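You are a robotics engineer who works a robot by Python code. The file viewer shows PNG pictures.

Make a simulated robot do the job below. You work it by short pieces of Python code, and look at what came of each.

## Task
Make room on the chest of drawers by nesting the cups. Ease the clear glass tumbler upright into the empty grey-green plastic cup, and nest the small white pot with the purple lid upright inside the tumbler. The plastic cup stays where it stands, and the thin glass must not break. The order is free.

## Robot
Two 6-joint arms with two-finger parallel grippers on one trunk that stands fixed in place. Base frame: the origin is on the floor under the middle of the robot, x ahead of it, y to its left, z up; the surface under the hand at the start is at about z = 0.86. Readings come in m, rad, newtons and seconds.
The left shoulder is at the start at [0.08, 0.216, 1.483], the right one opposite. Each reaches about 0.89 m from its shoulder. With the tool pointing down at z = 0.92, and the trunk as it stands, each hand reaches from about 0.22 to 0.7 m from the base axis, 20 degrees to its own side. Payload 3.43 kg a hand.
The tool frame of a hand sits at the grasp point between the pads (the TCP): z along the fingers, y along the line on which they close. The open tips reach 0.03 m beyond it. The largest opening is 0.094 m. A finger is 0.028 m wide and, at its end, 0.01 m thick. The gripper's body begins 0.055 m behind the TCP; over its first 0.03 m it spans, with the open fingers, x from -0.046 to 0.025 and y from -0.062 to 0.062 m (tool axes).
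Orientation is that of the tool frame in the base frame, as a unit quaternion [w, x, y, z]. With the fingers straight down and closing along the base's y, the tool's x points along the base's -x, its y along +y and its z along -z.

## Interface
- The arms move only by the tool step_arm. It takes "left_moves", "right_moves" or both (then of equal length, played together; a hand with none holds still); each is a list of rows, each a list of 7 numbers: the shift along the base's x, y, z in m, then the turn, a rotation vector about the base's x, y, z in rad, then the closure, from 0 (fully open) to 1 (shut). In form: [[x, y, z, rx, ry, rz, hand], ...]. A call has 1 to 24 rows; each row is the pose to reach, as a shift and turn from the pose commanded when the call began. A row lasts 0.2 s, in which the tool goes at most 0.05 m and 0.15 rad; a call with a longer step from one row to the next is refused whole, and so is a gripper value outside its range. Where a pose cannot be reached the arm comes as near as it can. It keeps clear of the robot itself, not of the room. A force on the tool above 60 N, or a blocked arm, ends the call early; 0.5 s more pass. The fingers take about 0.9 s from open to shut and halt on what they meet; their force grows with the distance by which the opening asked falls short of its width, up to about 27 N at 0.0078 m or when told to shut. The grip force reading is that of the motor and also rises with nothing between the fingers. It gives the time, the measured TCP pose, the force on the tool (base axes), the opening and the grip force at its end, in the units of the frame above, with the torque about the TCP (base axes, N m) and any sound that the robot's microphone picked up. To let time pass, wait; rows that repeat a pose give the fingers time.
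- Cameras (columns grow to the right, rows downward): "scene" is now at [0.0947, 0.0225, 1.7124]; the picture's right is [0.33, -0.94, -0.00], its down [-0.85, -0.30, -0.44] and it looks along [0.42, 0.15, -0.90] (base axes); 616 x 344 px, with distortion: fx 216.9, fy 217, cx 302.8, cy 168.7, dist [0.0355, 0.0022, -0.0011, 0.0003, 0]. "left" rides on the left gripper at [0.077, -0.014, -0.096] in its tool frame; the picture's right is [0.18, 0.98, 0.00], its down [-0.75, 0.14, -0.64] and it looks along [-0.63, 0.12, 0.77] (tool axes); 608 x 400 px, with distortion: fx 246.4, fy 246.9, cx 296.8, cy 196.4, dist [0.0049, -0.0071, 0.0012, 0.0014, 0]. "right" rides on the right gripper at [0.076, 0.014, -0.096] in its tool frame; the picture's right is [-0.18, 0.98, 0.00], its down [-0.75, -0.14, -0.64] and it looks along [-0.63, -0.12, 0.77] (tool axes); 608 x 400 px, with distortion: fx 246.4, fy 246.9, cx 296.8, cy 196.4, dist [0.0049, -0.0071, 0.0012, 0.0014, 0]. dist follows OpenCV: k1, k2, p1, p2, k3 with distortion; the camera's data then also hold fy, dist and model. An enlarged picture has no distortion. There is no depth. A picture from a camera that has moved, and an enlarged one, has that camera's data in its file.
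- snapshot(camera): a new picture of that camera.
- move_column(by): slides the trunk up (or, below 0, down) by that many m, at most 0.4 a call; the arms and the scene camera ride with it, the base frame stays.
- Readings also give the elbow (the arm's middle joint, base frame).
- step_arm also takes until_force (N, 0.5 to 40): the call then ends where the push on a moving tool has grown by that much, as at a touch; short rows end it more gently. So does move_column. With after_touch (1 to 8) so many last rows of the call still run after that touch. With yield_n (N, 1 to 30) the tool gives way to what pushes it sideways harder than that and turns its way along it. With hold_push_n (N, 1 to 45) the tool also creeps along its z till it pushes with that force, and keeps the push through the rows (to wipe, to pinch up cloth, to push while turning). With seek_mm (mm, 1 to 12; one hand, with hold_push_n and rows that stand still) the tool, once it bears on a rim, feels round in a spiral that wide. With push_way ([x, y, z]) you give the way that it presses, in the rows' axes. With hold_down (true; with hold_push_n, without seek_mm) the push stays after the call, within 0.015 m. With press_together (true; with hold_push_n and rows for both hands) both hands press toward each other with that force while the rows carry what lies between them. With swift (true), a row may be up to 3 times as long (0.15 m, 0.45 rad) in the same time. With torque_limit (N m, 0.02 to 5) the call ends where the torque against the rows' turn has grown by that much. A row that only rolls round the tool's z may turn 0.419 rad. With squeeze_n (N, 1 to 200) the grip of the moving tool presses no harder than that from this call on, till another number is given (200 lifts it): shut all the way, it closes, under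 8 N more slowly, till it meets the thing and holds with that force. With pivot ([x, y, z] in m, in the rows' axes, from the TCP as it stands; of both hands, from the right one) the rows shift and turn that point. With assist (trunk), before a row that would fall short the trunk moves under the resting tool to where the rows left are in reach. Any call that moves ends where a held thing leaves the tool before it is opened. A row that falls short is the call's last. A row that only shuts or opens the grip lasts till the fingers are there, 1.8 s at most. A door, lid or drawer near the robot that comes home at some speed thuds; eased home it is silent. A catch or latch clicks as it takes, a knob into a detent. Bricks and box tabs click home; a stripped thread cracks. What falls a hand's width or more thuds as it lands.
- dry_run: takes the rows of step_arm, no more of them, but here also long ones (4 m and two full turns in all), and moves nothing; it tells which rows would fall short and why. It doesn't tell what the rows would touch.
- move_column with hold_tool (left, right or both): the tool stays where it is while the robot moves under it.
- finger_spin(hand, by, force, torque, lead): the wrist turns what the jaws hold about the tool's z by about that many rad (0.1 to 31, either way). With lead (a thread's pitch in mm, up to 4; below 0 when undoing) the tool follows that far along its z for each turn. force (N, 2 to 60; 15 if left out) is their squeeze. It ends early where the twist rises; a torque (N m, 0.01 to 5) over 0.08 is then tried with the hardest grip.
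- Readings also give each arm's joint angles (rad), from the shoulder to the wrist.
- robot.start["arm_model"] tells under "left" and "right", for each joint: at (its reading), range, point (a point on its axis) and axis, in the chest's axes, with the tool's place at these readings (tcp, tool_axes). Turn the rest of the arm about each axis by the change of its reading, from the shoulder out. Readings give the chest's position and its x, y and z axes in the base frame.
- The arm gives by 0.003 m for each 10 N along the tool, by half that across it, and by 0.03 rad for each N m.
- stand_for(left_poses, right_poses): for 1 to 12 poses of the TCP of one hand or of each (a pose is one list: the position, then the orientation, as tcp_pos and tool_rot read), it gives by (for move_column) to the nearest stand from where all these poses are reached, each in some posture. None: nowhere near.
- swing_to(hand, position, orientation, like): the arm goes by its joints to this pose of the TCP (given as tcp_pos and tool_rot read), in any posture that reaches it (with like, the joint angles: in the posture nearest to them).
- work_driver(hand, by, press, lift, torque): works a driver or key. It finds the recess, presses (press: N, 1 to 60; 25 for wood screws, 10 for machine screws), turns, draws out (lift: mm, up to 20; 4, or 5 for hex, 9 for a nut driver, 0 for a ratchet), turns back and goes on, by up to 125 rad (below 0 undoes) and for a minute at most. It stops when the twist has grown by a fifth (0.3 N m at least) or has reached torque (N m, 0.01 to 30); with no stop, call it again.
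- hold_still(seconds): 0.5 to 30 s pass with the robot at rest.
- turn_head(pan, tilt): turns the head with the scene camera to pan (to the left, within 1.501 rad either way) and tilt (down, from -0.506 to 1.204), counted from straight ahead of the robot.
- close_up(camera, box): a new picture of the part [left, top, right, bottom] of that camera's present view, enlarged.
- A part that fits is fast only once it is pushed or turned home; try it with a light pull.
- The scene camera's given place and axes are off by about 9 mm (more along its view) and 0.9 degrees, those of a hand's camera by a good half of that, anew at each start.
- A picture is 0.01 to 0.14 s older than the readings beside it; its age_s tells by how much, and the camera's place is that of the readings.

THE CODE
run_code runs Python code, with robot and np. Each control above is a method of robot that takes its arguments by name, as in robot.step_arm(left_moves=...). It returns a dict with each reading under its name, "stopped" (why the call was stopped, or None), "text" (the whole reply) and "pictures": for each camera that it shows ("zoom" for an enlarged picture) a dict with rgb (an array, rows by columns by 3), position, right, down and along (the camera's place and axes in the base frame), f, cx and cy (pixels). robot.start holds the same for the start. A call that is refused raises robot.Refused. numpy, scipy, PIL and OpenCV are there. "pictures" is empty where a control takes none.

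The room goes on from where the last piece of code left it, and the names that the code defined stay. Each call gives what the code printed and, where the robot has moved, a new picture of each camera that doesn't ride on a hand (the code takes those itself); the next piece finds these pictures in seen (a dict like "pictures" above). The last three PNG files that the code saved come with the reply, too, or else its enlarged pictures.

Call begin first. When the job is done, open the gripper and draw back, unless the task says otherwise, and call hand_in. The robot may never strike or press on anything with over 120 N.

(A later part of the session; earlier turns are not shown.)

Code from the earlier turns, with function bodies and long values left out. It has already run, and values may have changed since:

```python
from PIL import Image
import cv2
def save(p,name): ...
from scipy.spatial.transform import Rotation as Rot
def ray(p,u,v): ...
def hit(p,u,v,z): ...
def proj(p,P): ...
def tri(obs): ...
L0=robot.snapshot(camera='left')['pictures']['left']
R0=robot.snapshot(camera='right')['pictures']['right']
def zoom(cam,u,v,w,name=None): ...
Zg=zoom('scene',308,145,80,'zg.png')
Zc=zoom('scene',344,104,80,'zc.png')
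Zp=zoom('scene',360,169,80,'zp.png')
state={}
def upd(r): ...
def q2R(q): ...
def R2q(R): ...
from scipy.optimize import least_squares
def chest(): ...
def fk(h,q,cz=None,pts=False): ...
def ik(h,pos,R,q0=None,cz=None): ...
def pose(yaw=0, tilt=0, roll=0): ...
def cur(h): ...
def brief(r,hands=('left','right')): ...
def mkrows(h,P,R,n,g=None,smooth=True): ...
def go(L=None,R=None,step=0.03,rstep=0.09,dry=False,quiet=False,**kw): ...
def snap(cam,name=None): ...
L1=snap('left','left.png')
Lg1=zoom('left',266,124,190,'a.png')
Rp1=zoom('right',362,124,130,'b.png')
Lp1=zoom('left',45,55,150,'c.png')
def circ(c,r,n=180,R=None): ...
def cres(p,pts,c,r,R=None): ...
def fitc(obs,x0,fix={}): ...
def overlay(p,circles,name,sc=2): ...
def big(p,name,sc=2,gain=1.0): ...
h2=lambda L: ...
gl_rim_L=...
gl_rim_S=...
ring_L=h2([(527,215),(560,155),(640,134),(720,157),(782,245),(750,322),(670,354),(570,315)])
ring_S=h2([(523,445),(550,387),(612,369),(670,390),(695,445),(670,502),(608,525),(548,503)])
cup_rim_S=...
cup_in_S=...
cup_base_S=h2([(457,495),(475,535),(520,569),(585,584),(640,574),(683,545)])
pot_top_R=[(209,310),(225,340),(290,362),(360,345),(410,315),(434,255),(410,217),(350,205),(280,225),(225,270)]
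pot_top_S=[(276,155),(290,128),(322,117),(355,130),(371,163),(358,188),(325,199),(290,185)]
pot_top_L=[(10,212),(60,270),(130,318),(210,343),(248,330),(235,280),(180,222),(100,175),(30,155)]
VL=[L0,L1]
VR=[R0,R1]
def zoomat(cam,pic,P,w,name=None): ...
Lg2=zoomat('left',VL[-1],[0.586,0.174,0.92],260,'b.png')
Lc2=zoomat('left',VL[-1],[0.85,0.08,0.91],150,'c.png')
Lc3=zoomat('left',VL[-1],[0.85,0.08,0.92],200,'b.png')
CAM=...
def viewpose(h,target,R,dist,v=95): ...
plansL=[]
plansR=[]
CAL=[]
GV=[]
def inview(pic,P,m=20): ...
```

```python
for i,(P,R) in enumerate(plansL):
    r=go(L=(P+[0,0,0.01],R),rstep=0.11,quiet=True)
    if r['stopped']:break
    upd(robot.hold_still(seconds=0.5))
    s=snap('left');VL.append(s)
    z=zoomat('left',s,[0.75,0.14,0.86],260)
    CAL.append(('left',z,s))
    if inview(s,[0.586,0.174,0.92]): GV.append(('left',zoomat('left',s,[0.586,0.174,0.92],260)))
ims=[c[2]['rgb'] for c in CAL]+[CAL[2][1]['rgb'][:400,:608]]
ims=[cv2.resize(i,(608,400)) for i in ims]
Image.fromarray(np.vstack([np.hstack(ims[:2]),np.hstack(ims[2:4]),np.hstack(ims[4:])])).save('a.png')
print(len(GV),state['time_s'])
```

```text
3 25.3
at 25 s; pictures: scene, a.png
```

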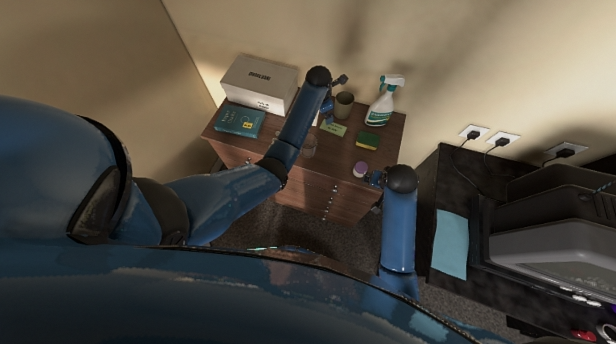

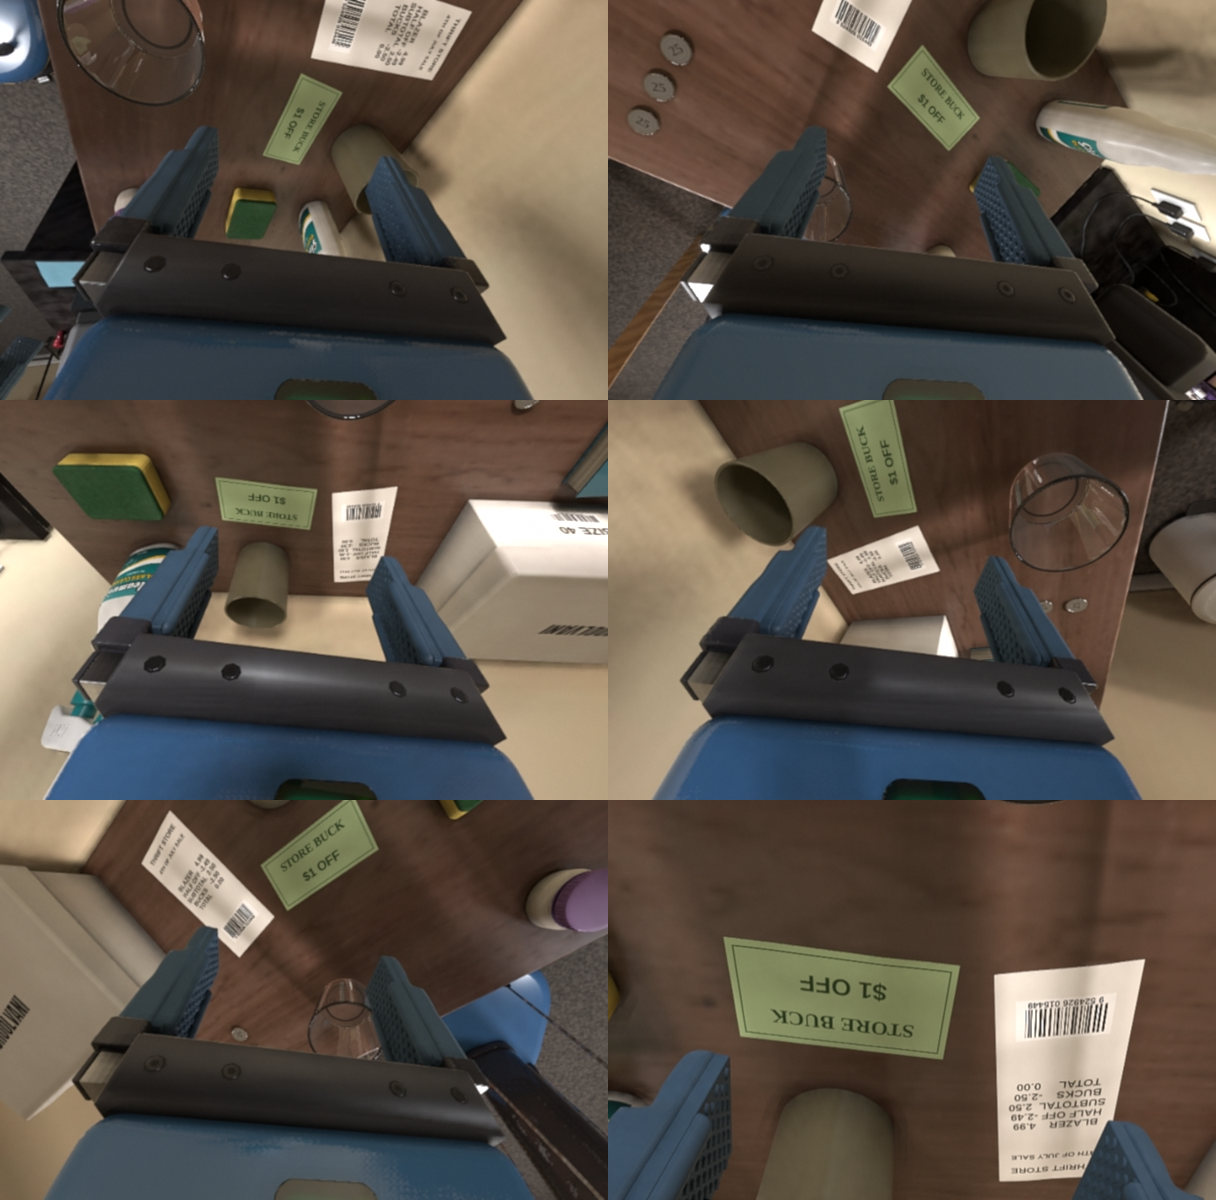

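```python
P,R=plansL[3]
go(L=(P+[0,0,0.01],R),rstep=0.11,quiet=True);upd(robot.hold_still(seconds=0.5))
s=snap('left');VL.append(s)
Lc4=zoomat('left',s,[0.85,0.08,0.92],200,'b.png')
Lg4=zoomat('left',s,[0.586,0.174,0.91],220,'c.png')
go(L=([0.66,0.15,1.08],pose(0,20)),rstep=0.11,quiet=True)
go(L=([0.50,0.33,1.10],pose(10,25)),rstep=0.11)
go(R=([0.50,-0.1,1.07],pose(15,20)),quiet=True)
for i,(P,R) in enumerate([plansR[k] for k in (0,1,4,1,2,3)]):
    r=go(R=(P+[0,0,0.015],R),rstep=0.11,quiet=True)
    if r['stopped']:break
    upd(robot.hold_still(seconds=0.5))
    s=snap('right');VR.append(s)
    z=zoomat('right',s,[0.74,0.12,0.86],260)
    CAL.append(('right',z,s))
ims=[c[2]['rgb'] for c in CAL[5:]]
Image.fromarray(np.vstack([np.hstack(ims[:2]),np.hstack(ims[2:4]),np.hstack(ims[4:])])).save('a.png')
```

```text
t=33.4 stopped=None
 left p=[0.4994, 0.3303, 1.0996] q=[0.215, -0.083, 0.973, 0.017] F=[0.3, 0.6, -0.7] T=[0.02, 0.02, 0.01] w=0.0938 gf=0.1
 TEXT: left joints allow a turn about the tool's z of: [2.793, -2.967]
at 56 s; pictures: scene, b.png, c.png, a.png
```

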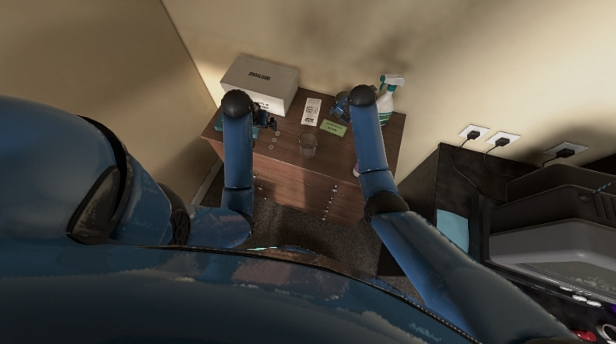

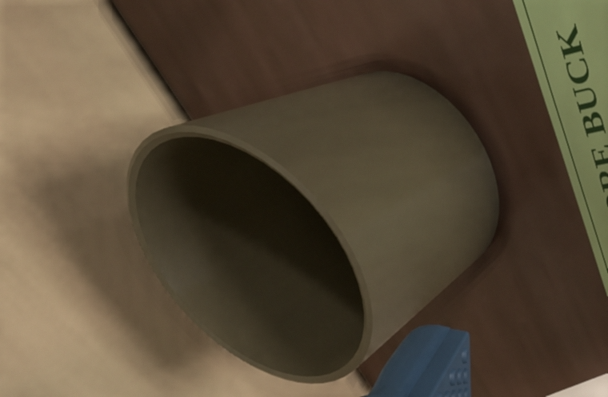

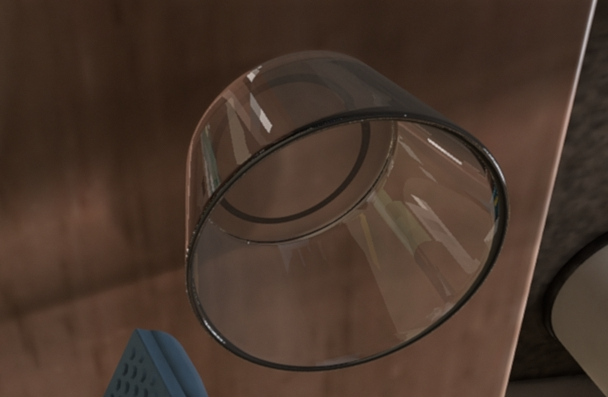

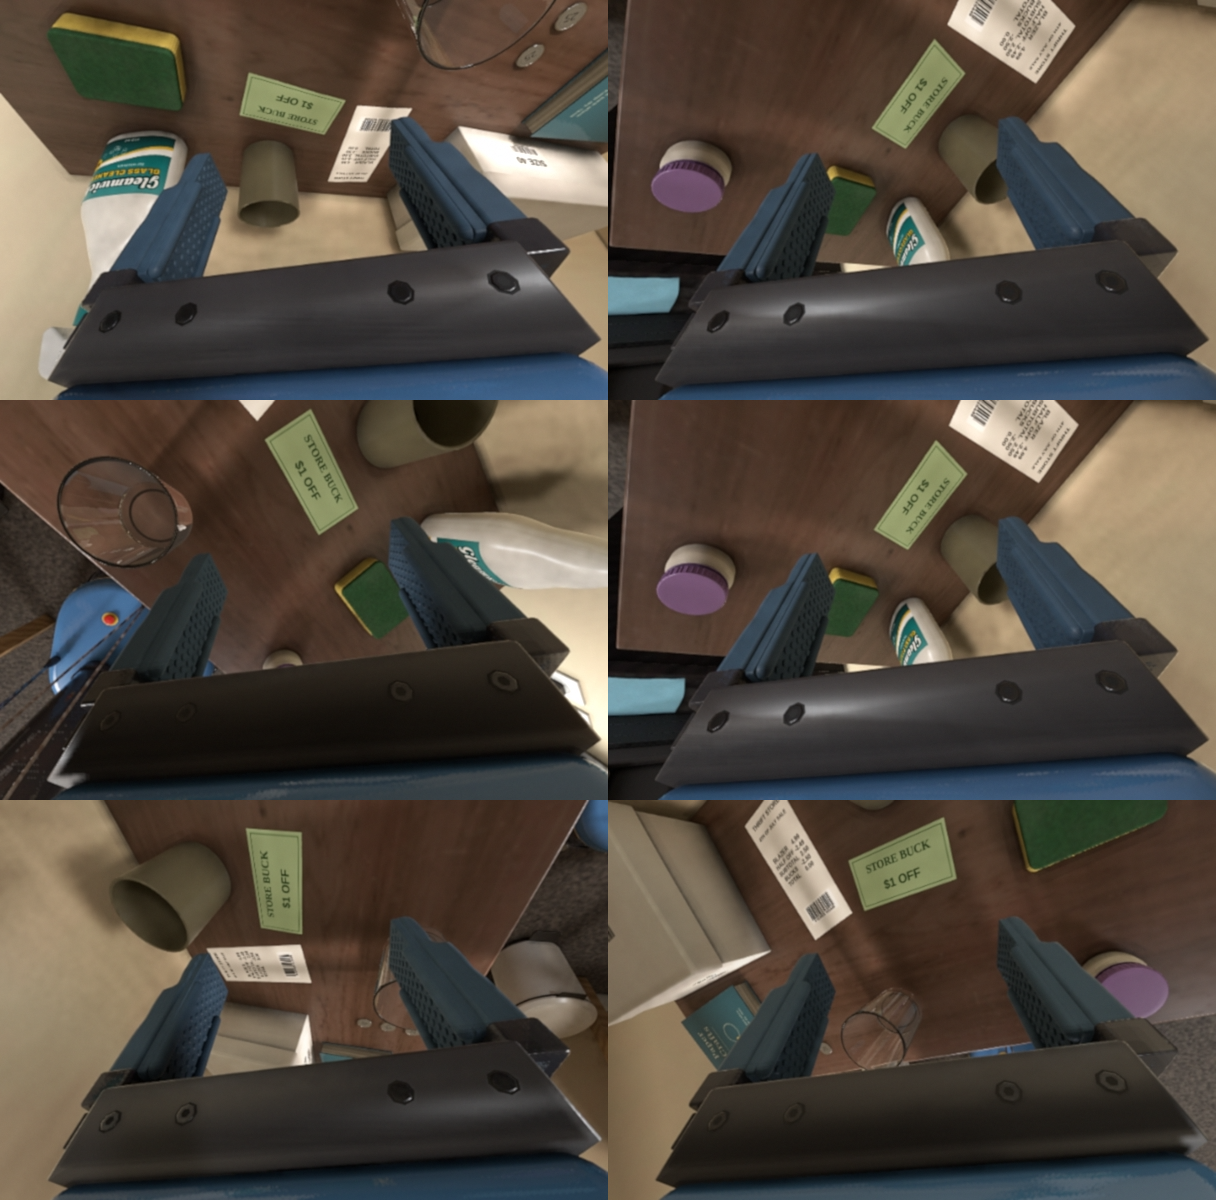

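```python
go(R=([0.60,0.0,1.07],pose(15,20,-20)),rstep=0.11,quiet=True)
go(R=([0.55,-0.066,1.0],pose(0,0,0)),dry=True)
go(R=([0.55,-0.066,1.0],pose(0,0,0)),rstep=0.11)
upd(robot.hold_still(seconds=0.5))
s=snap('right');VR.append(s);R2=s
Rp2=zoomat('right',s,[0.562,-0.066,0.89],150,'b.png')
Zs=zoom('scene',322,120,100)
# orthophoto matching
X0,X1,Y0,Y1,RES=0.68,0.92,0.0,0.28,0.0004
gx=np.arange(X0,X1,RES);gy=np.arange(Y0,Y1,RES)
GX,GY=np.meshgrid(gx,gy,indexing='ij')
def ortho(p,z=0.86):
    P=np.stack([GX.ravel(),GY.ravel(),np.full(GX.size,z)],1)
    uv=proj(p,P).reshape(*GX.shape,2).astype(np.float32)
    g=cv2.cvtColor(p['rgb'],cv2.COLOR_RGB2GRAY)
    return cv2.remap(g,uv[...,0],uv[...,1],cv2.INTER_CUBIC,borderValue=0)
views=[(h,z) for h,z,s in CAL]+[('scene',Zs),('scene',Zg),('scene',Zc),('left',Lg2),('left',L0),('left',VL[3]),('left',L1),('right',R0)]
O=[ortho(p) for h,p in views]
Image.fromarray(np.vstack([np.hstack([cv2.resize(o,None,fx=.4,fy=.4) for o in O[k:k+5]]) for k in (0,5,10)])).save('a.png')
```

```text
every row is in reach
t=62.1 stopped=None
 right p=[0.5495, -0.0649, 1.004] q=[-0.001, -0.001, 1.0, -0.001] F=[-0.1, 0.3, -0.4] T=[-0.01, 0.02, 0.01] w=0.0939 gf=0.1
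 TEXT: right joints allow a turn about the tool's z of: [2.618, -3.316]
at 63 s; pictures: scene, b.png, a.png
```

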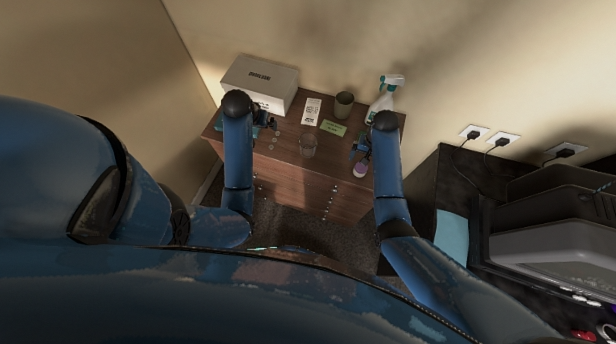

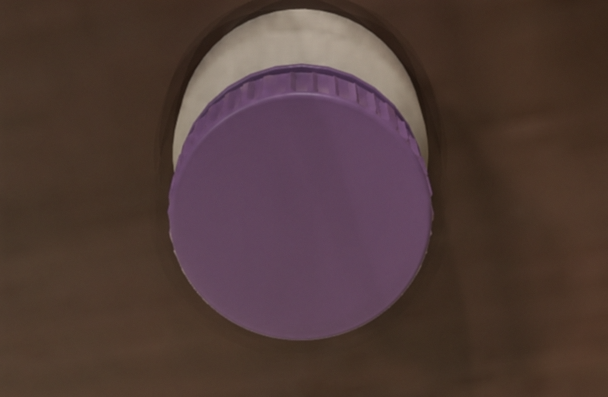

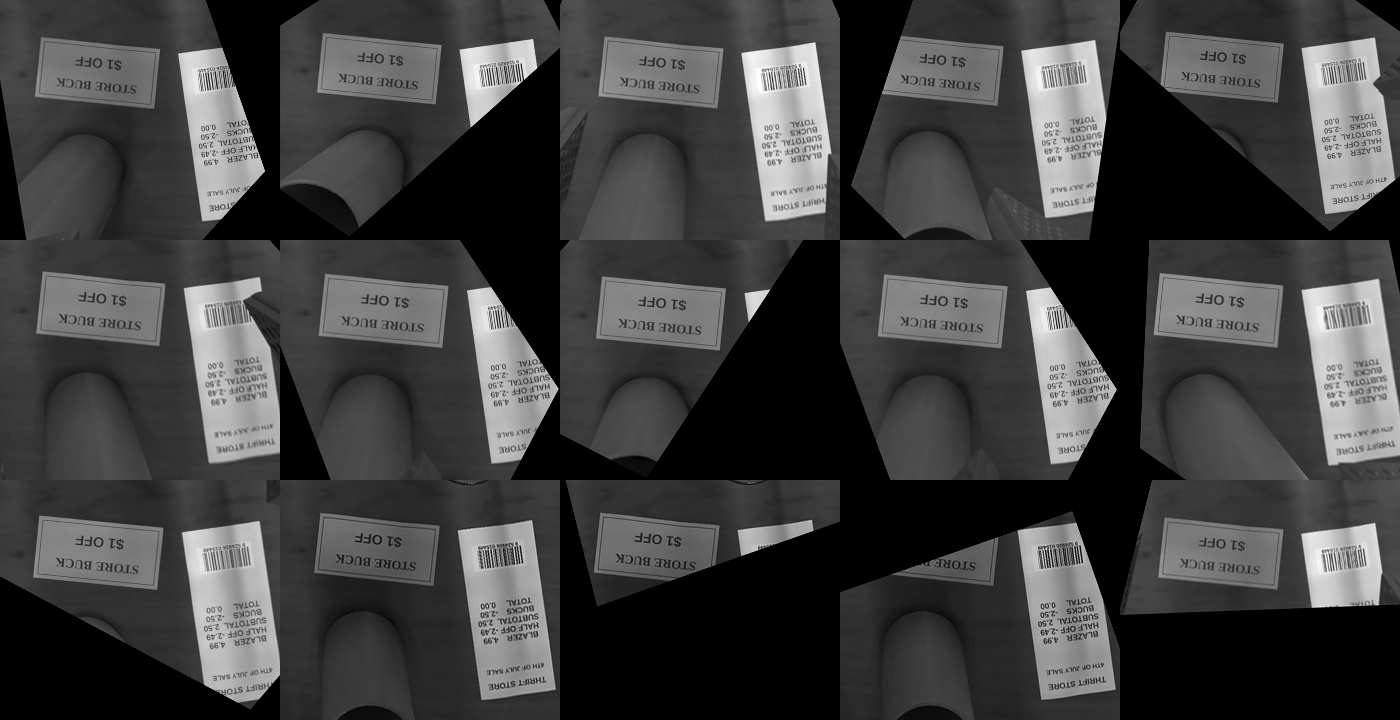

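```python
ref=O[2]
# feature centres in ref ortho (row,col)
feats=[(int(r/0.4),int(c/0.4)) for c,r in [(45,40),(161,51),(39,95),(155,106),(90,67),(115,69),(70,87),(130,92),(186,53),(253,46),(205,78),(240,72),(215,135),(245,135),(225,170),(250,165),(208,217),(235,205)]]
obs=[]
H=28
for vi,o in enumerate(O):
    for fi,(r,c) in enumerate(feats):
        T=ref[r-H:r+H+1,c-H:c+H+1];S=36
        if r-H-S<0 or c-H-S<0 or r+H+S+1>o.shape[0] or c+H+S+1>o.shape[1]:
            W=cv2.copyMakeBorder(o,100,100,100,100,cv2.BORDER_CONSTANT)[r+100-H-S:r+100+H+S+1,c+100-H-S:c+100+H+S+1]
        else: W=o[r-H-S:r+H+S+1,c-H-S:c+H+S+1]
        if T.shape!=(2*H+1,2*H+1):continue
        M=cv2.matchTemplate(cv2.GaussianBlur(W,(0,0),1.2),cv2.GaussianBlur(T,(0,0),1.2),cv2.TM_CCOEFF_NORMED)
        _,mx,_,(j,i)=cv2.minMaxLoc(M)
        if mx<0.88 or i in(0,2*S) or j in (0,2*S):continue
        if (W[i:i+2*H+1,j:j+2*H+1]==0).sum()>5:continue
        di=0.5*(M[i-1,j]-M[i+1,j])/(M[i-1,j]-2*M[i,j]+M[i+1,j]);dj=0.5*(M[i,j-1]-M[i,j+1])/(M[i,j-1]-2*M[i,j]+M[i,j+1])
        P=[X0+(r+i+di-S)*RES,Y0+(c+j+dj-S)*RES,0.86]
        obs.append((vi,fi,proj(views[vi][1],P)[0]))
print(len(obs),np.bincount([o[0] for o in obs]))
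CORR={'left':np.zeros(6),'right':np.zeros(6),'scene':np.zeros(6)}
def corr(h,p,c=None):
    c=CORR[h] if c is None else c
    A=np.array([p['right'],p['down'],p['along']]).T
    U,_,Vt=np.linalg.svd(A);A=U@Vt
    B=A@Rot.from_rotvec(c[3:]).as_matrix()
    q=dict(p);q['position']=np.array(p['position'])+A@c[:3];q['right'],q['down'],q['along']=B.T
    return q
P0=np.array([[X0+r*RES,Y0+c*RES] for r,c in feats])
names=['left','right','scene']
def res(x):
    C={n:x[6*k:6*k+6] for k,n in enumerate(names)};z=x[18];P=P0+x[19:].reshape(-1,2)
    out=[]
    for vi,(h,p) in enumerate(views):
        ob=[o for o in obs if o[0]==vi]
        if not ob:continue
        q=corr(h,p,C[h]);X=np.array([[*P[o[1]],z] for o in ob])
        d=(X-q['position'])@q['along']
        out.append(((proj(q,X)-np.array([o[2] for o in ob]))*d[:,None]/p['f']/0.0004).ravel())
    for n in names:
        s=(0.003,0.005) if n!='scene' else (0.006,0.009)
        out.append(C[n][:3]/s[0]);out.append(C[n][3:]/s[1])
    out.append(x[19:]/0.02)
    return np.concatenate(out)
x0=np.zeros(19+2*len(feats));x0[18]=0.86
s=least_squares(res,x0,loss='soft_l1',x_scale=0.001)
print(s.x[:18].reshape(3,6),s.x[18],np.sqrt(np.mean(res(x0)**2)),np.sqrt(np.mean(s.fun**2)),np.median(abs(s.fun)))
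print(np.sqrt(np.diag(np.linalg.inv(s.jac.T@s.jac)))[:21])
for k,n in enumerate(names):CORR[n]=s.x[6*k:6*k+6]
ZT=s.x[18]
```

```text
230 [13 11 18 15 16 17 13  8 13 17 16 18  6  8 12 11  6  5  7]
[[-0.     -0.0025 -0.0038 -0.0052 -0.0026  0.0009]
 [-0.0042 -0.0009  0.0128  0.0062  0.0048  0.0111]
 [-0.0049 -0.0074  0.0045 -0.0048  0.0028 -0.0017]] 0.8606867296563754 7.425631659411548 1.4253012006644985 0.5849532467401792
[0.0004 0.0006 0.0004 0.0015 0.0012 0.0009 0.0003 0.0005 0.0005 0.0013 0.0007 0.0007 0.0035 0.003  0.0022 0.0029 0.0033 0.0015 0.0004 0.0002 0.0002]
at 63 s; pictures: none, as the robot has not moved
```

```python
cL=lambda p:corr('left',p);cR=lambda p:corr('right',p);cS=lambda p:corr('scene',p)
gl_rim_4=[(186,265),(205,208),(250,157),(300,128),(370,111),(450,122),(495,158),(509,210),(490,275),(430,335),(360,362),(290,371),(230,352),(195,310)]
gl_rim_2=[(186,90),(195,140),(225,178),(265,200),(305,207),(350,195),(400,158),(435,105),(451,40)]
G,e=fitc([(cL(Lg1),gl_rim_L),(cS(Zg),gl_rim_S),(cL(Lg4),gl_rim_4),(cL(Lg2),gl_rim_2)],[0.586,0.171,0.95,0.04]);print('glass rim',G,e)
print('ring',fitc([(cL(Lg1),ring_L),(cS(Zg),ring_S)],[0.586,0.171,0.86,0.025]))
cup_out_3=[(199,275),(213,240),(255,211),(310,202),(370,218),(415,252),(433,295),(415,335),(370,361),(320,365),(260,350),(215,315)]
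cup_in_3=[(207,275),(220,244),(258,217),(310,208),(367,223),(410,256),(426,295),(410,330),(367,355),(262,345),(220,311)]
cup_out_4=[(127,188),(140,148),(185,124),(240,138),(300,180),(345,240),(372,310),(358,362),(315,382),(260,366),(200,325),(150,260)]
cup_in_4=[(135,190),(147,155),(187,136),(238,147),(296,188),(339,245),(364,310),(350,357),(315,375),(262,360),(203,320),(156,258)]
C,e=fitc([(cL(Lc3),cup_out_3),(cL(Lc4),cup_out_4),(cS(Zc),cup_rim_S)],[0.85,0.08,0.96,0.043]);print('cup out',C,e)
Ci,e=fitc([(cL(Lc3),cup_in_3),(cL(Lc4),cup_in_4),(cS(Zc),cup_in_S)],[0.85,0.08,0.96,0.04]);print('cup in',Ci,e)
cup_base_4=[(385,71),(430,86),(470,125),(492,170),(498,215)]
cup_base_2=[(255,85),(285,62),(330,55),(380,66),(415,88)]
Cb,e=fitc([(cL(Lc2),cup_base_2),(cL(Lc4),cup_base_4),(cS(Zc),cup_base_S)],[0.85,0.08,0.86,0.04],{0:C[0],1:C[1]});print('cup base',Cb,e)
pot_top_2=[(173,215),(195,148),(240,110),(300,94),(365,112),(410,155),(429,215),(410,280),(360,325),(300,340),(240,325),(192,280)]
Pt,e=fitc([(cR(Rp1),pot_top_R),(cS(Zp),pot_top_S),(cL(Lp1),pot_top_L),(cR(Rp2),pot_top_2)],[0.56,-0.066,0.91,0.026]);print('pot',Pt,e)
overlay(cL(Lg1),[G,[G[0],G[1],ZT,0.031],[G[0],G[1],ZT+0.012,0.035],[G[0],G[1],ZT+0.012,0.032]],'a.png')
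overlay(cL(Lc3),[C,Ci,Cb],'b.png')
overlay(cR(Rp1),[Pt,[Pt[0],Pt[1],ZT+0.002,0.027],[Pt[0],Pt[1],ZT+0.02,0.029],[Pt[0],Pt[1],Pt[2]-0.012,0.026]],'c.png')
```

```text
glass rim [0.5834 0.1734 0.949  0.0403] 1.8872009004219232
ring (array([0.5866, 0.1737, 0.8585, 0.0263]), np.float64(1.2834874814042616))
cup out [0.8556 0.0862 0.9552 0.0431] 1.7434536451654667
cup in [0.8569 0.0862 0.9539 0.0404] 1.2639194044153537
cup base [0.8556 0.0862 0.8594 0.0421] 2.6271371669093293
pot [ 0.5611 -0.0701  0.9085  0.0251] 3.739706339252197
at 63 s; pictures: a.png, b.png, c.png
```

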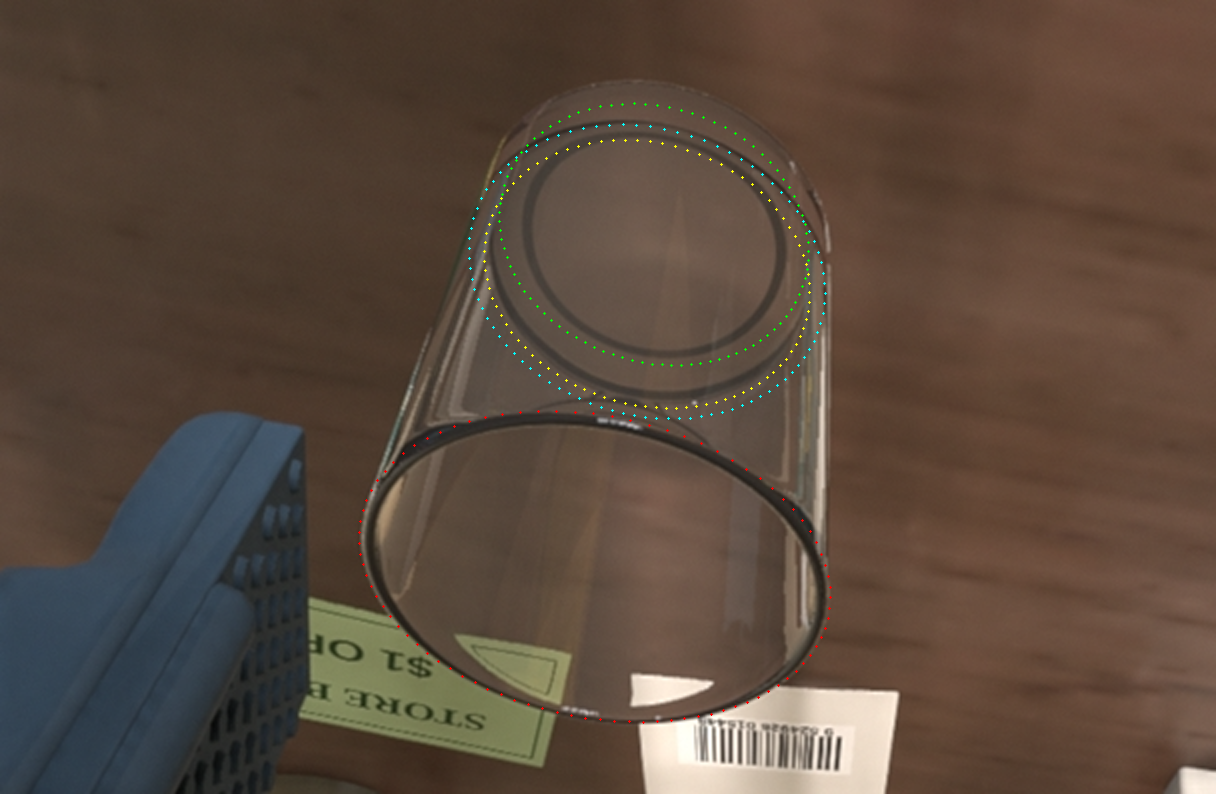

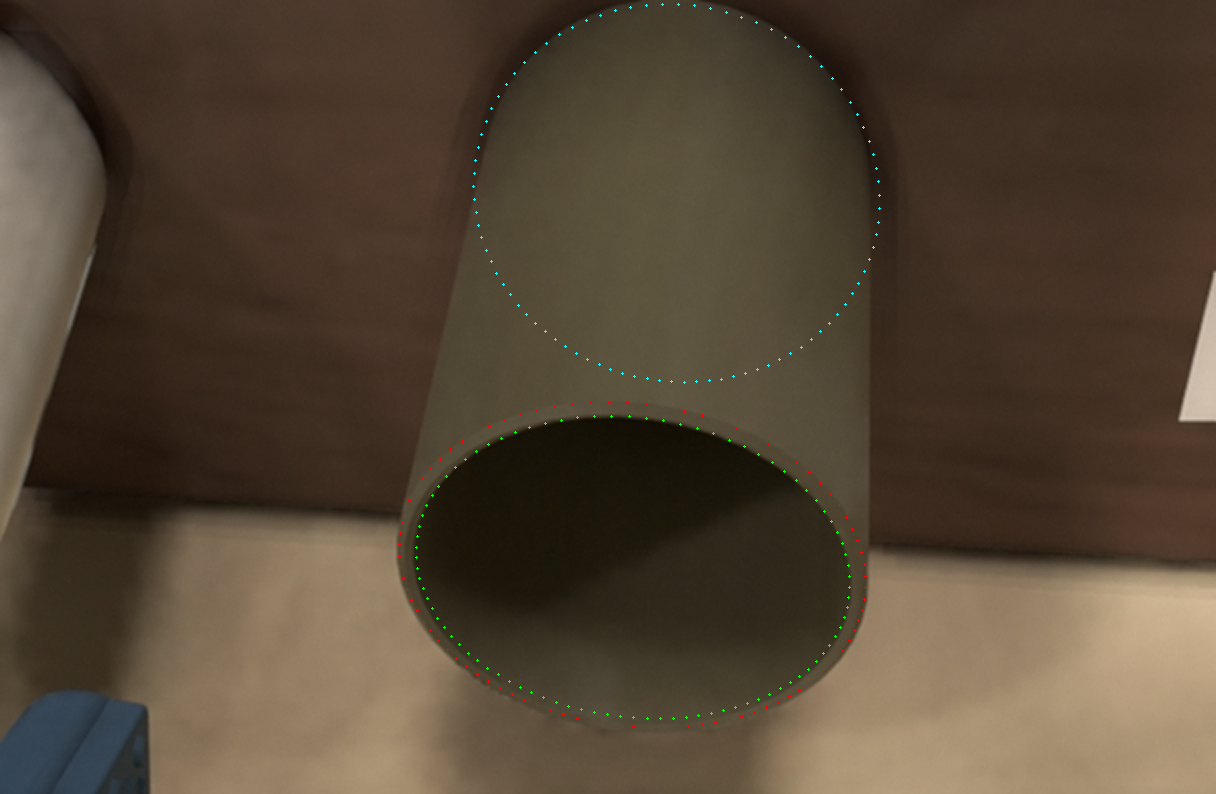

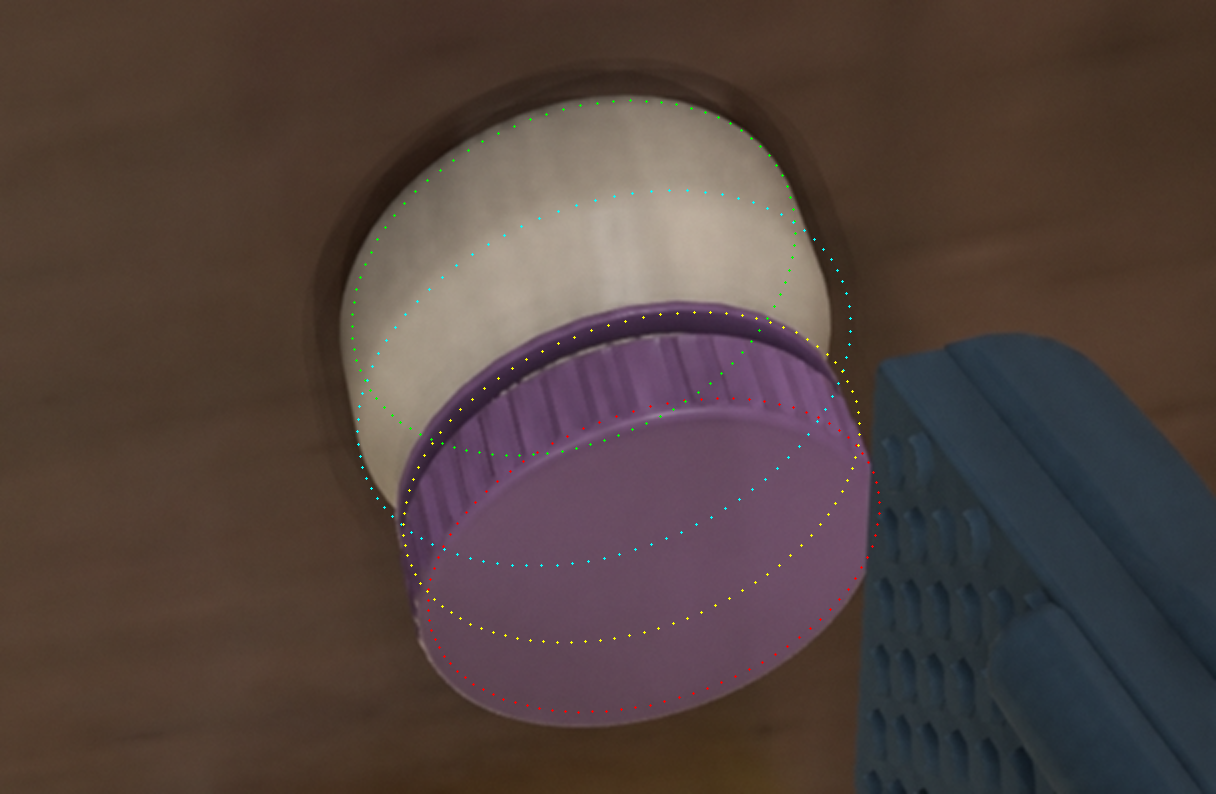

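```python
def ikall(h,P,R,cz=None):
    sols=[]
    for q5 in (0,1.5,-1.5,2.7,-2.7):
        for q6 in (-1,1):
            for q7 in (-2.5,0,2.5):
                q,e=ik(h,np.array(P),R,[0,0.4,0,1.2,q5,q6,q7],cz)
                if e<1e-3 and not any(np.abs(q-s).max()<0.05 for s in sols):sols.append(q)
    return sols
RX=lambda d:Rot.from_euler('x',np.radians(d))
for yaw in (-25,-15,0,10):
    for cz in (1.482,1.35):
        print('grasp yaw',yaw,cz,[s.round(2) for s in ikall('left',[0.575,0.175,0.915],pose(yaw,75,180),cz)])
for yaw in (-25,-15,-5,5):
    for cz in (1.35,1.28):
        print('cup yaw',yaw,cz,[s.round(2) for s in ikall('left',[0.845,0.088,0.97],pose(yaw,90,180),cz)])
```

```text
grasp yaw -25 1.482 [array([ 0.14, -0.  ,  0.  ,  1.19, -1.46,  0.56, -1.87]), array([ 0.14, -0.  ,  0.  ,  1.19,  1.68, -0.56,  1.27])]
grasp yaw -25 1.35 [array([ 0.14, -0.11,  0.  ,  1.74,  1.04, -0.65,  2.04]), array([ 0.14, -0.11,  0.  ,  1.74, -2.1 ,  0.65, -1.1 ])]
grasp yaw -15 1.482 [array([ 0.04, -0.04,  0.  ,  1.24, -1.24,  0.3 , -1.99]), array([ 0.04, -0.04,  0.  ,  1.24,  1.9 , -0.3 ,  1.15])]
grasp yaw -15 1.35 [array([ 0.04, -0.15,  0.  ,  1.78,  0.74, -0.44,  2.37]), array([ 0.04, -0.15,  0.  ,  1.77, -2.41,  0.44, -0.77])]
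grasp yaw 0 1.482 [array([-0.13, -0.06,  0.  ,  1.25, -2.26, -0.17, -0.84]), array([-0.13, -0.06,  0.  ,  1.25,  0.88,  0.17,  2.31])]
grasp yaw 0 1.35 [array([-0.14, -0.16,  0.  ,  1.79, -0.39, -0.35, -2.74]), array([-0.13, -0.16,  0.  ,  1.79,  2.75,  0.35,  0.41])]
grasp yaw 10 1.482 [array([-0.24, -0.03,  0.  ,  1.22, -1.78, -0.41, -1.23]), array([-0.24, -0.03,  0.  ,  1.22,  1.36,  0.41,  1.91])]
grasp yaw 10 1.35 [array([-0.24, -0.13,  0.  ,  1.76, -0.9 , -0.53, -2.2 ]), array([-0.24, -0.13,  0.  ,  1.76,  2.24,  0.52,  0.94])]
cup yaw -25 1.35 []
cup yaw -25 1.28 [array([-0.07,  0.72,  0.  ,  0.77, -1.37,  0.37, -1.79]), array([-0.07,  0.72,  0.  ,  0.77,  1.77, -0.37,  1.35])]
cup yaw -15 1.35 []
cup yaw -15 1.28 [array([-0.13,  0.68,  0.  ,  0.85, -1.25,  0.14, -1.89]), array([-0.13,  0.68,  0.  ,  0.85,  1.89, -0.14,  1.25])]
cup yaw -5 1.35 []
cup yaw -5 1.28 [array([-0.19,  0.67,  0.  ,  0.85, -1.95, -0.11, -1.19]), array([-0.19,  0.67,  0.  ,  0.86,  1.2 ,  0.11,  1.95])]
cup yaw 5 1.35 []
cup yaw 5 1.28 [array([-0.25,  0.71,  0.  ,  0.79, -1.77, -0.35, -1.36]), array([-0.25,  0.71,  0.  ,  0.79,  1.37,  0.35,  1.78])]
at 63 s; pictures: none, as the robot has not moved
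```

```python
def pathcheck(h,way,cz=None,q=None,start=None):
    p0,R0=cur(h) if start is None else start
    q=np.array(state[h+'_joint angles']) if q is None else q
    for P,R in way:
        P=np.array(P,float);rv=(R*R0.inv()).as_rotvec();mx=0;me=0
        for s in np.linspace(0,1,13)[1:]:
            q2,e=ik(h,p0+(P-p0)*s,Rot.from_rotvec(rv*s)*R0,q,cz);mx=max(mx,np.abs(q2-q).max());me=max(me,e);q=q2
        pts=fk(h,q,cz,True)[2]
        print(P.round(3),'q',q.round(2),'maxstep %.2f err %.4f'%(mx,me),'elbow',pts[3].round(2),'wrist',pts[5].round(2))
        p0,R0=P,R
    return q
PSI=-25
fw=np.array([np.cos(np.radians(PSI)),np.sin(np.radians(PSI)),0]);lf=np.array([-fw[1],fw[0],0]);up=np.array([0,0,1.])
GC=np.array([0.5845,0.1735,0])
way=[([0.48,0.25,1.08],pose(PSI,45,-60)),([0.48,0.23,1.05],pose(PSI,65,-130)),(GC-0.11*fw+up*1.0,pose(PSI,75,-180)),(GC-0.11*fw+up*0.945,pose(PSI,75,-180)),(GC-0.012*fw+up*0.915,pose(PSI,75,-180))]
Rt=Rot.from_rotvec(fw*np.radians(70))
way2=[([0.57,0.13,0.97],pose(PSI,75,-180)),([0.57,0.13,0.97],Rt*pose(PSI,75,-180))]
pathcheck('left',way+way2)
pathcheck('right',[([0.561,-0.07,1.0],pose(0,0,0)),([0.561,-0.07,0.93],pose(0,0,0)),([0.55,-0.07,0.99],pose(0,0,0)),([0.52,-0.03,1.0],pose(65,30,90)),([0.52,0.02,1.01],pose(65,70,180))])
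pathcheck('right',[([0.561,-0.07,1.0],pose(0,0,0)),([0.55,-0.07,0.99],pose(0,0,0)),([0.52,-0.03,1.0],pose(65,30,-30)),([0.52,0.02,1.01],pose(65,70,-100)),([0.52,0.02,1.01],pose(65,70,-180))])
```

```text
[0.48 0.25 1.08] q [ 0.34 -0.15  0.    2.17  0.53 -1.43  0.35] maxstep 0.05 err 0.0000 elbow [0.06 0.21 1.12] wrist [0.35 0.31 1.22]
[0.48 0.23 1.05] q [ 0.38 -0.3   0.    2.02  0.91 -0.99  1.23] maxstep 0.08 err 0.0000 elbow [0.02 0.19 1.13] wrist [0.31 0.31 1.14]
[0.485 0.22  1.   ] q [ 0.37 -0.29  0.    1.75  1.31 -0.81  1.67] maxstep 0.04 err 0.0000 elbow [0.02 0.19 1.13] wrist [0.31 0.3  1.05]
[0.485 0.22  0.945] q [ 0.37 -0.25  0.    1.54  1.48 -0.78  1.43] maxstep 0.02 err 0.0000 elbow [0.03 0.2  1.12] wrist [0.31 0.3  1.  ]
[0.574 0.179 0.915] q [ 0.15 -0.    0.    1.19  1.68 -0.57  1.27] maxstep 0.03 err 0.0000 elbow [0.12 0.22 1.12] wrist [0.39 0.26 0.97]
[0.57 0.13 0.97] q [-0.   -0.09  0.    1.47  1.35 -0.43  1.7 ] maxstep 0.04 err 0.0000 elbow [0.09 0.22 1.12] wrist [0.39 0.21 1.02]
[0.57 0.13 0.97] q [-0.14 -0.1   0.    1.37  2.86 -0.22 -0.96] maxstep 0.43 err 0.0047 elbow [0.08 0.22 1.12] wrist [0.37 0.17 0.99]
[ 0.561 -0.07   1.   ] q [-0.29  0.43  0.    1.37  0.   -1.8   0.3 ] maxstep 0.00 err 0.0000 elbow [ 0.26 -0.16  1.17] wrist [ 0.56 -0.07  1.2 ]
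[ 0.561 -0.07   0.93 ] q [-0.29  0.43  0.    1.15  0.   -1.58  0.3 ] maxstep 0.02 err 0.0000 elbow [ 0.26 -0.16  1.17] wrist [ 0.56 -0.07  1.13]
[ 0.55 -0.07  0.99] q [-0.3   0.4   0.    1.39  0.   -1.79  0.3 ] maxstep 0.02 err 0.0000 elbow [ 0.25 -0.16  1.16] wrist [ 0.55 -0.07  1.19]
[ 0.52 -0.03  1.  ] q [-0.23  0.15  0.    1.69  0.4  -1.5   0.71] maxstep 0.04 err 0.0000 elbow [ 0.17 -0.2   1.13] wrist [ 0.48 -0.12  1.18]
[0.52 0.02 1.01] q [-0.17  0.03  0.    1.53  1.16 -1.    1.79] maxstep 0.10 err 0.0000 elbow [ 0.13 -0.21  1.12] wrist [ 0.44 -0.15  1.08]
[ 0.561 -0.07   1.   ] q [-0.29  0.43  0.    1.37  0.   -1.8   0.3 ] maxstep 0.00 err 0.0000 elbow [ 0.26 -0.16  1.17] wrist [ 0.56 -0.07  1.2 ]
[ 0.55 -0.07  0.99] q [-0.3   0.4   0.    1.39  0.   -1.79  0.3 ] maxstep 0.00 err 0.0000 elbow [ 0.25 -0.16  1.16] wrist [ 0.55 -0.07  1.19]
[ 0.52 -0.03  1.  ] q [-0.23  0.15  0.    1.69  0.4  -1.5  -1.39] maxstep 0.15 err 0.0000 elbow [ 0.17 -0.2   1.13] wrist [ 0.48 -0.12  1.18]
[0.52 0.02 1.01] q [-0.19  0.02  0.    1.58  1.1  -1.   -3.  ] maxstep 0.17 err 0.0141 elbow [ 0.12 -0.21  1.12] wrist [ 0.44 -0.15  1.09]
[0.52 0.02 1.01] q [-0.68 -0.15  0.    1.6  -0.24 -0.14 -3.  ] maxstep 0.14 err 0.1679 elbow [ 0.07 -0.23  1.12] wrist [ 0.31 -0.03  1.04]
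at 63 s; pictures: none, as the robot has not moved
```

```python
for P,R in way[:4]:
    r=go(L=(P,R),rstep=0.10,quiet=True)
    if r['stopped']:break
r=upd(robot.hold_still(seconds=0.5));brief(r);print(r['left_joint angles'])
s=snap('left','a.png');L5=s
Lg5=zoomat('left',cL(s),[0.584,0.1735,0.91],220)
overlay(cL(Lg5),[G,[G[0],G[1],ZT,0.035]],'b.png')
```

```text
t=71.2 stopped=None
 left p=[0.4842, 0.2219, 0.9463] q=[0.13, 0.776, -0.174, 0.592] F=[0.0, -1.0, 0.6] T=[-0.01, 0.01, -0.02] w=0.0938 gf=0.1
 right p=[0.5494, -0.0651, 1.0041] q=[-0.001, -0.001, 1.0, -0.002] F=[-0.6, -0.2, -0.2] T=[-0.03, -0.01, 0.0] w=0.0939 gf=0.1
[0.375, -0.251, 0.0, 1.548, 1.466, -0.778, 1.442]
at 71 s; pictures: scene, a.png, b.png
```

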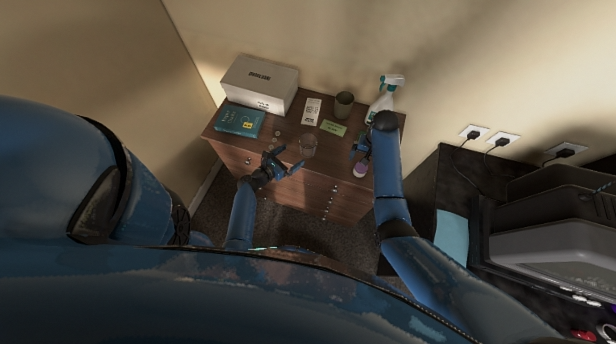

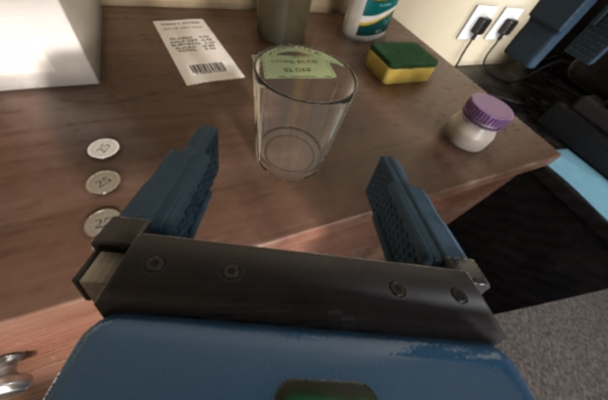

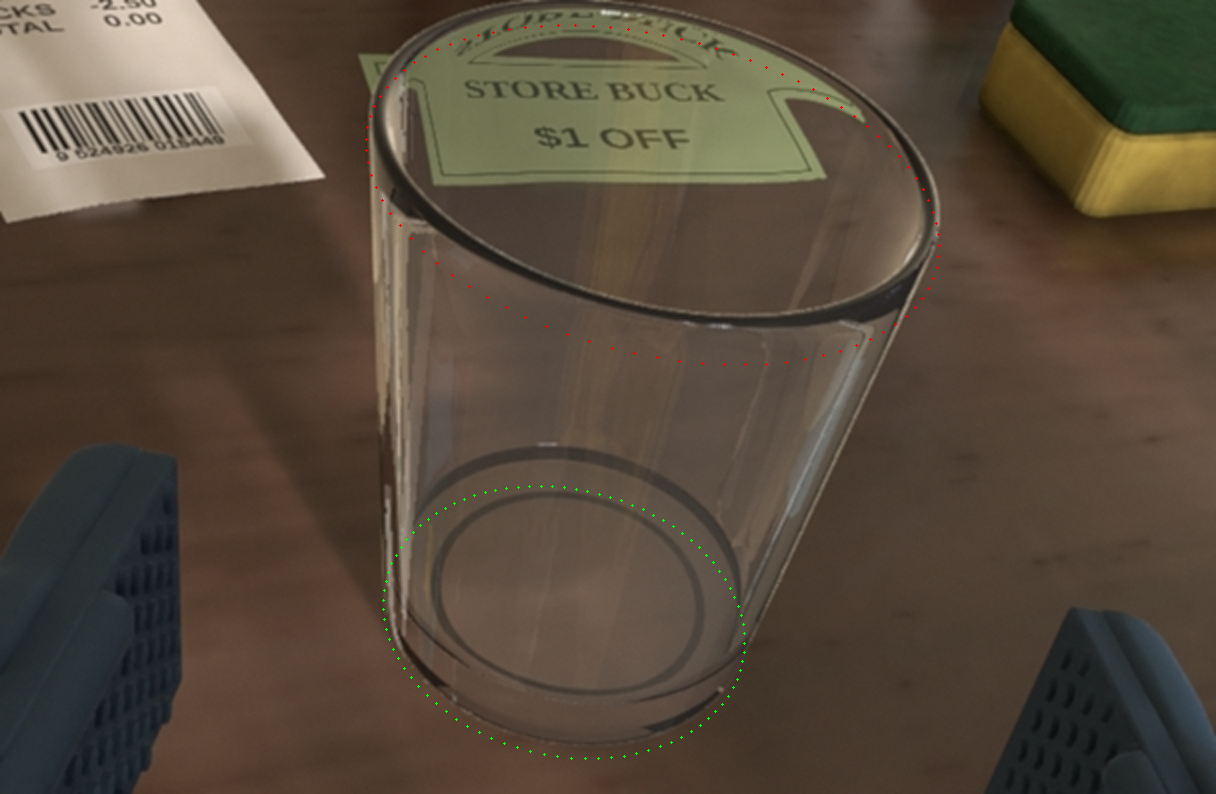

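```python
Lr5=zoom('left',225,50,170,'a.png')
Lp5=zoom('left',482,122,110,'b.png')
Lg5b=zoom('left',300,110,240);big(Lg5b,'c.png',2,1.3)
```

```text
at 71 s; pictures: a.png, b.png, c.png
```

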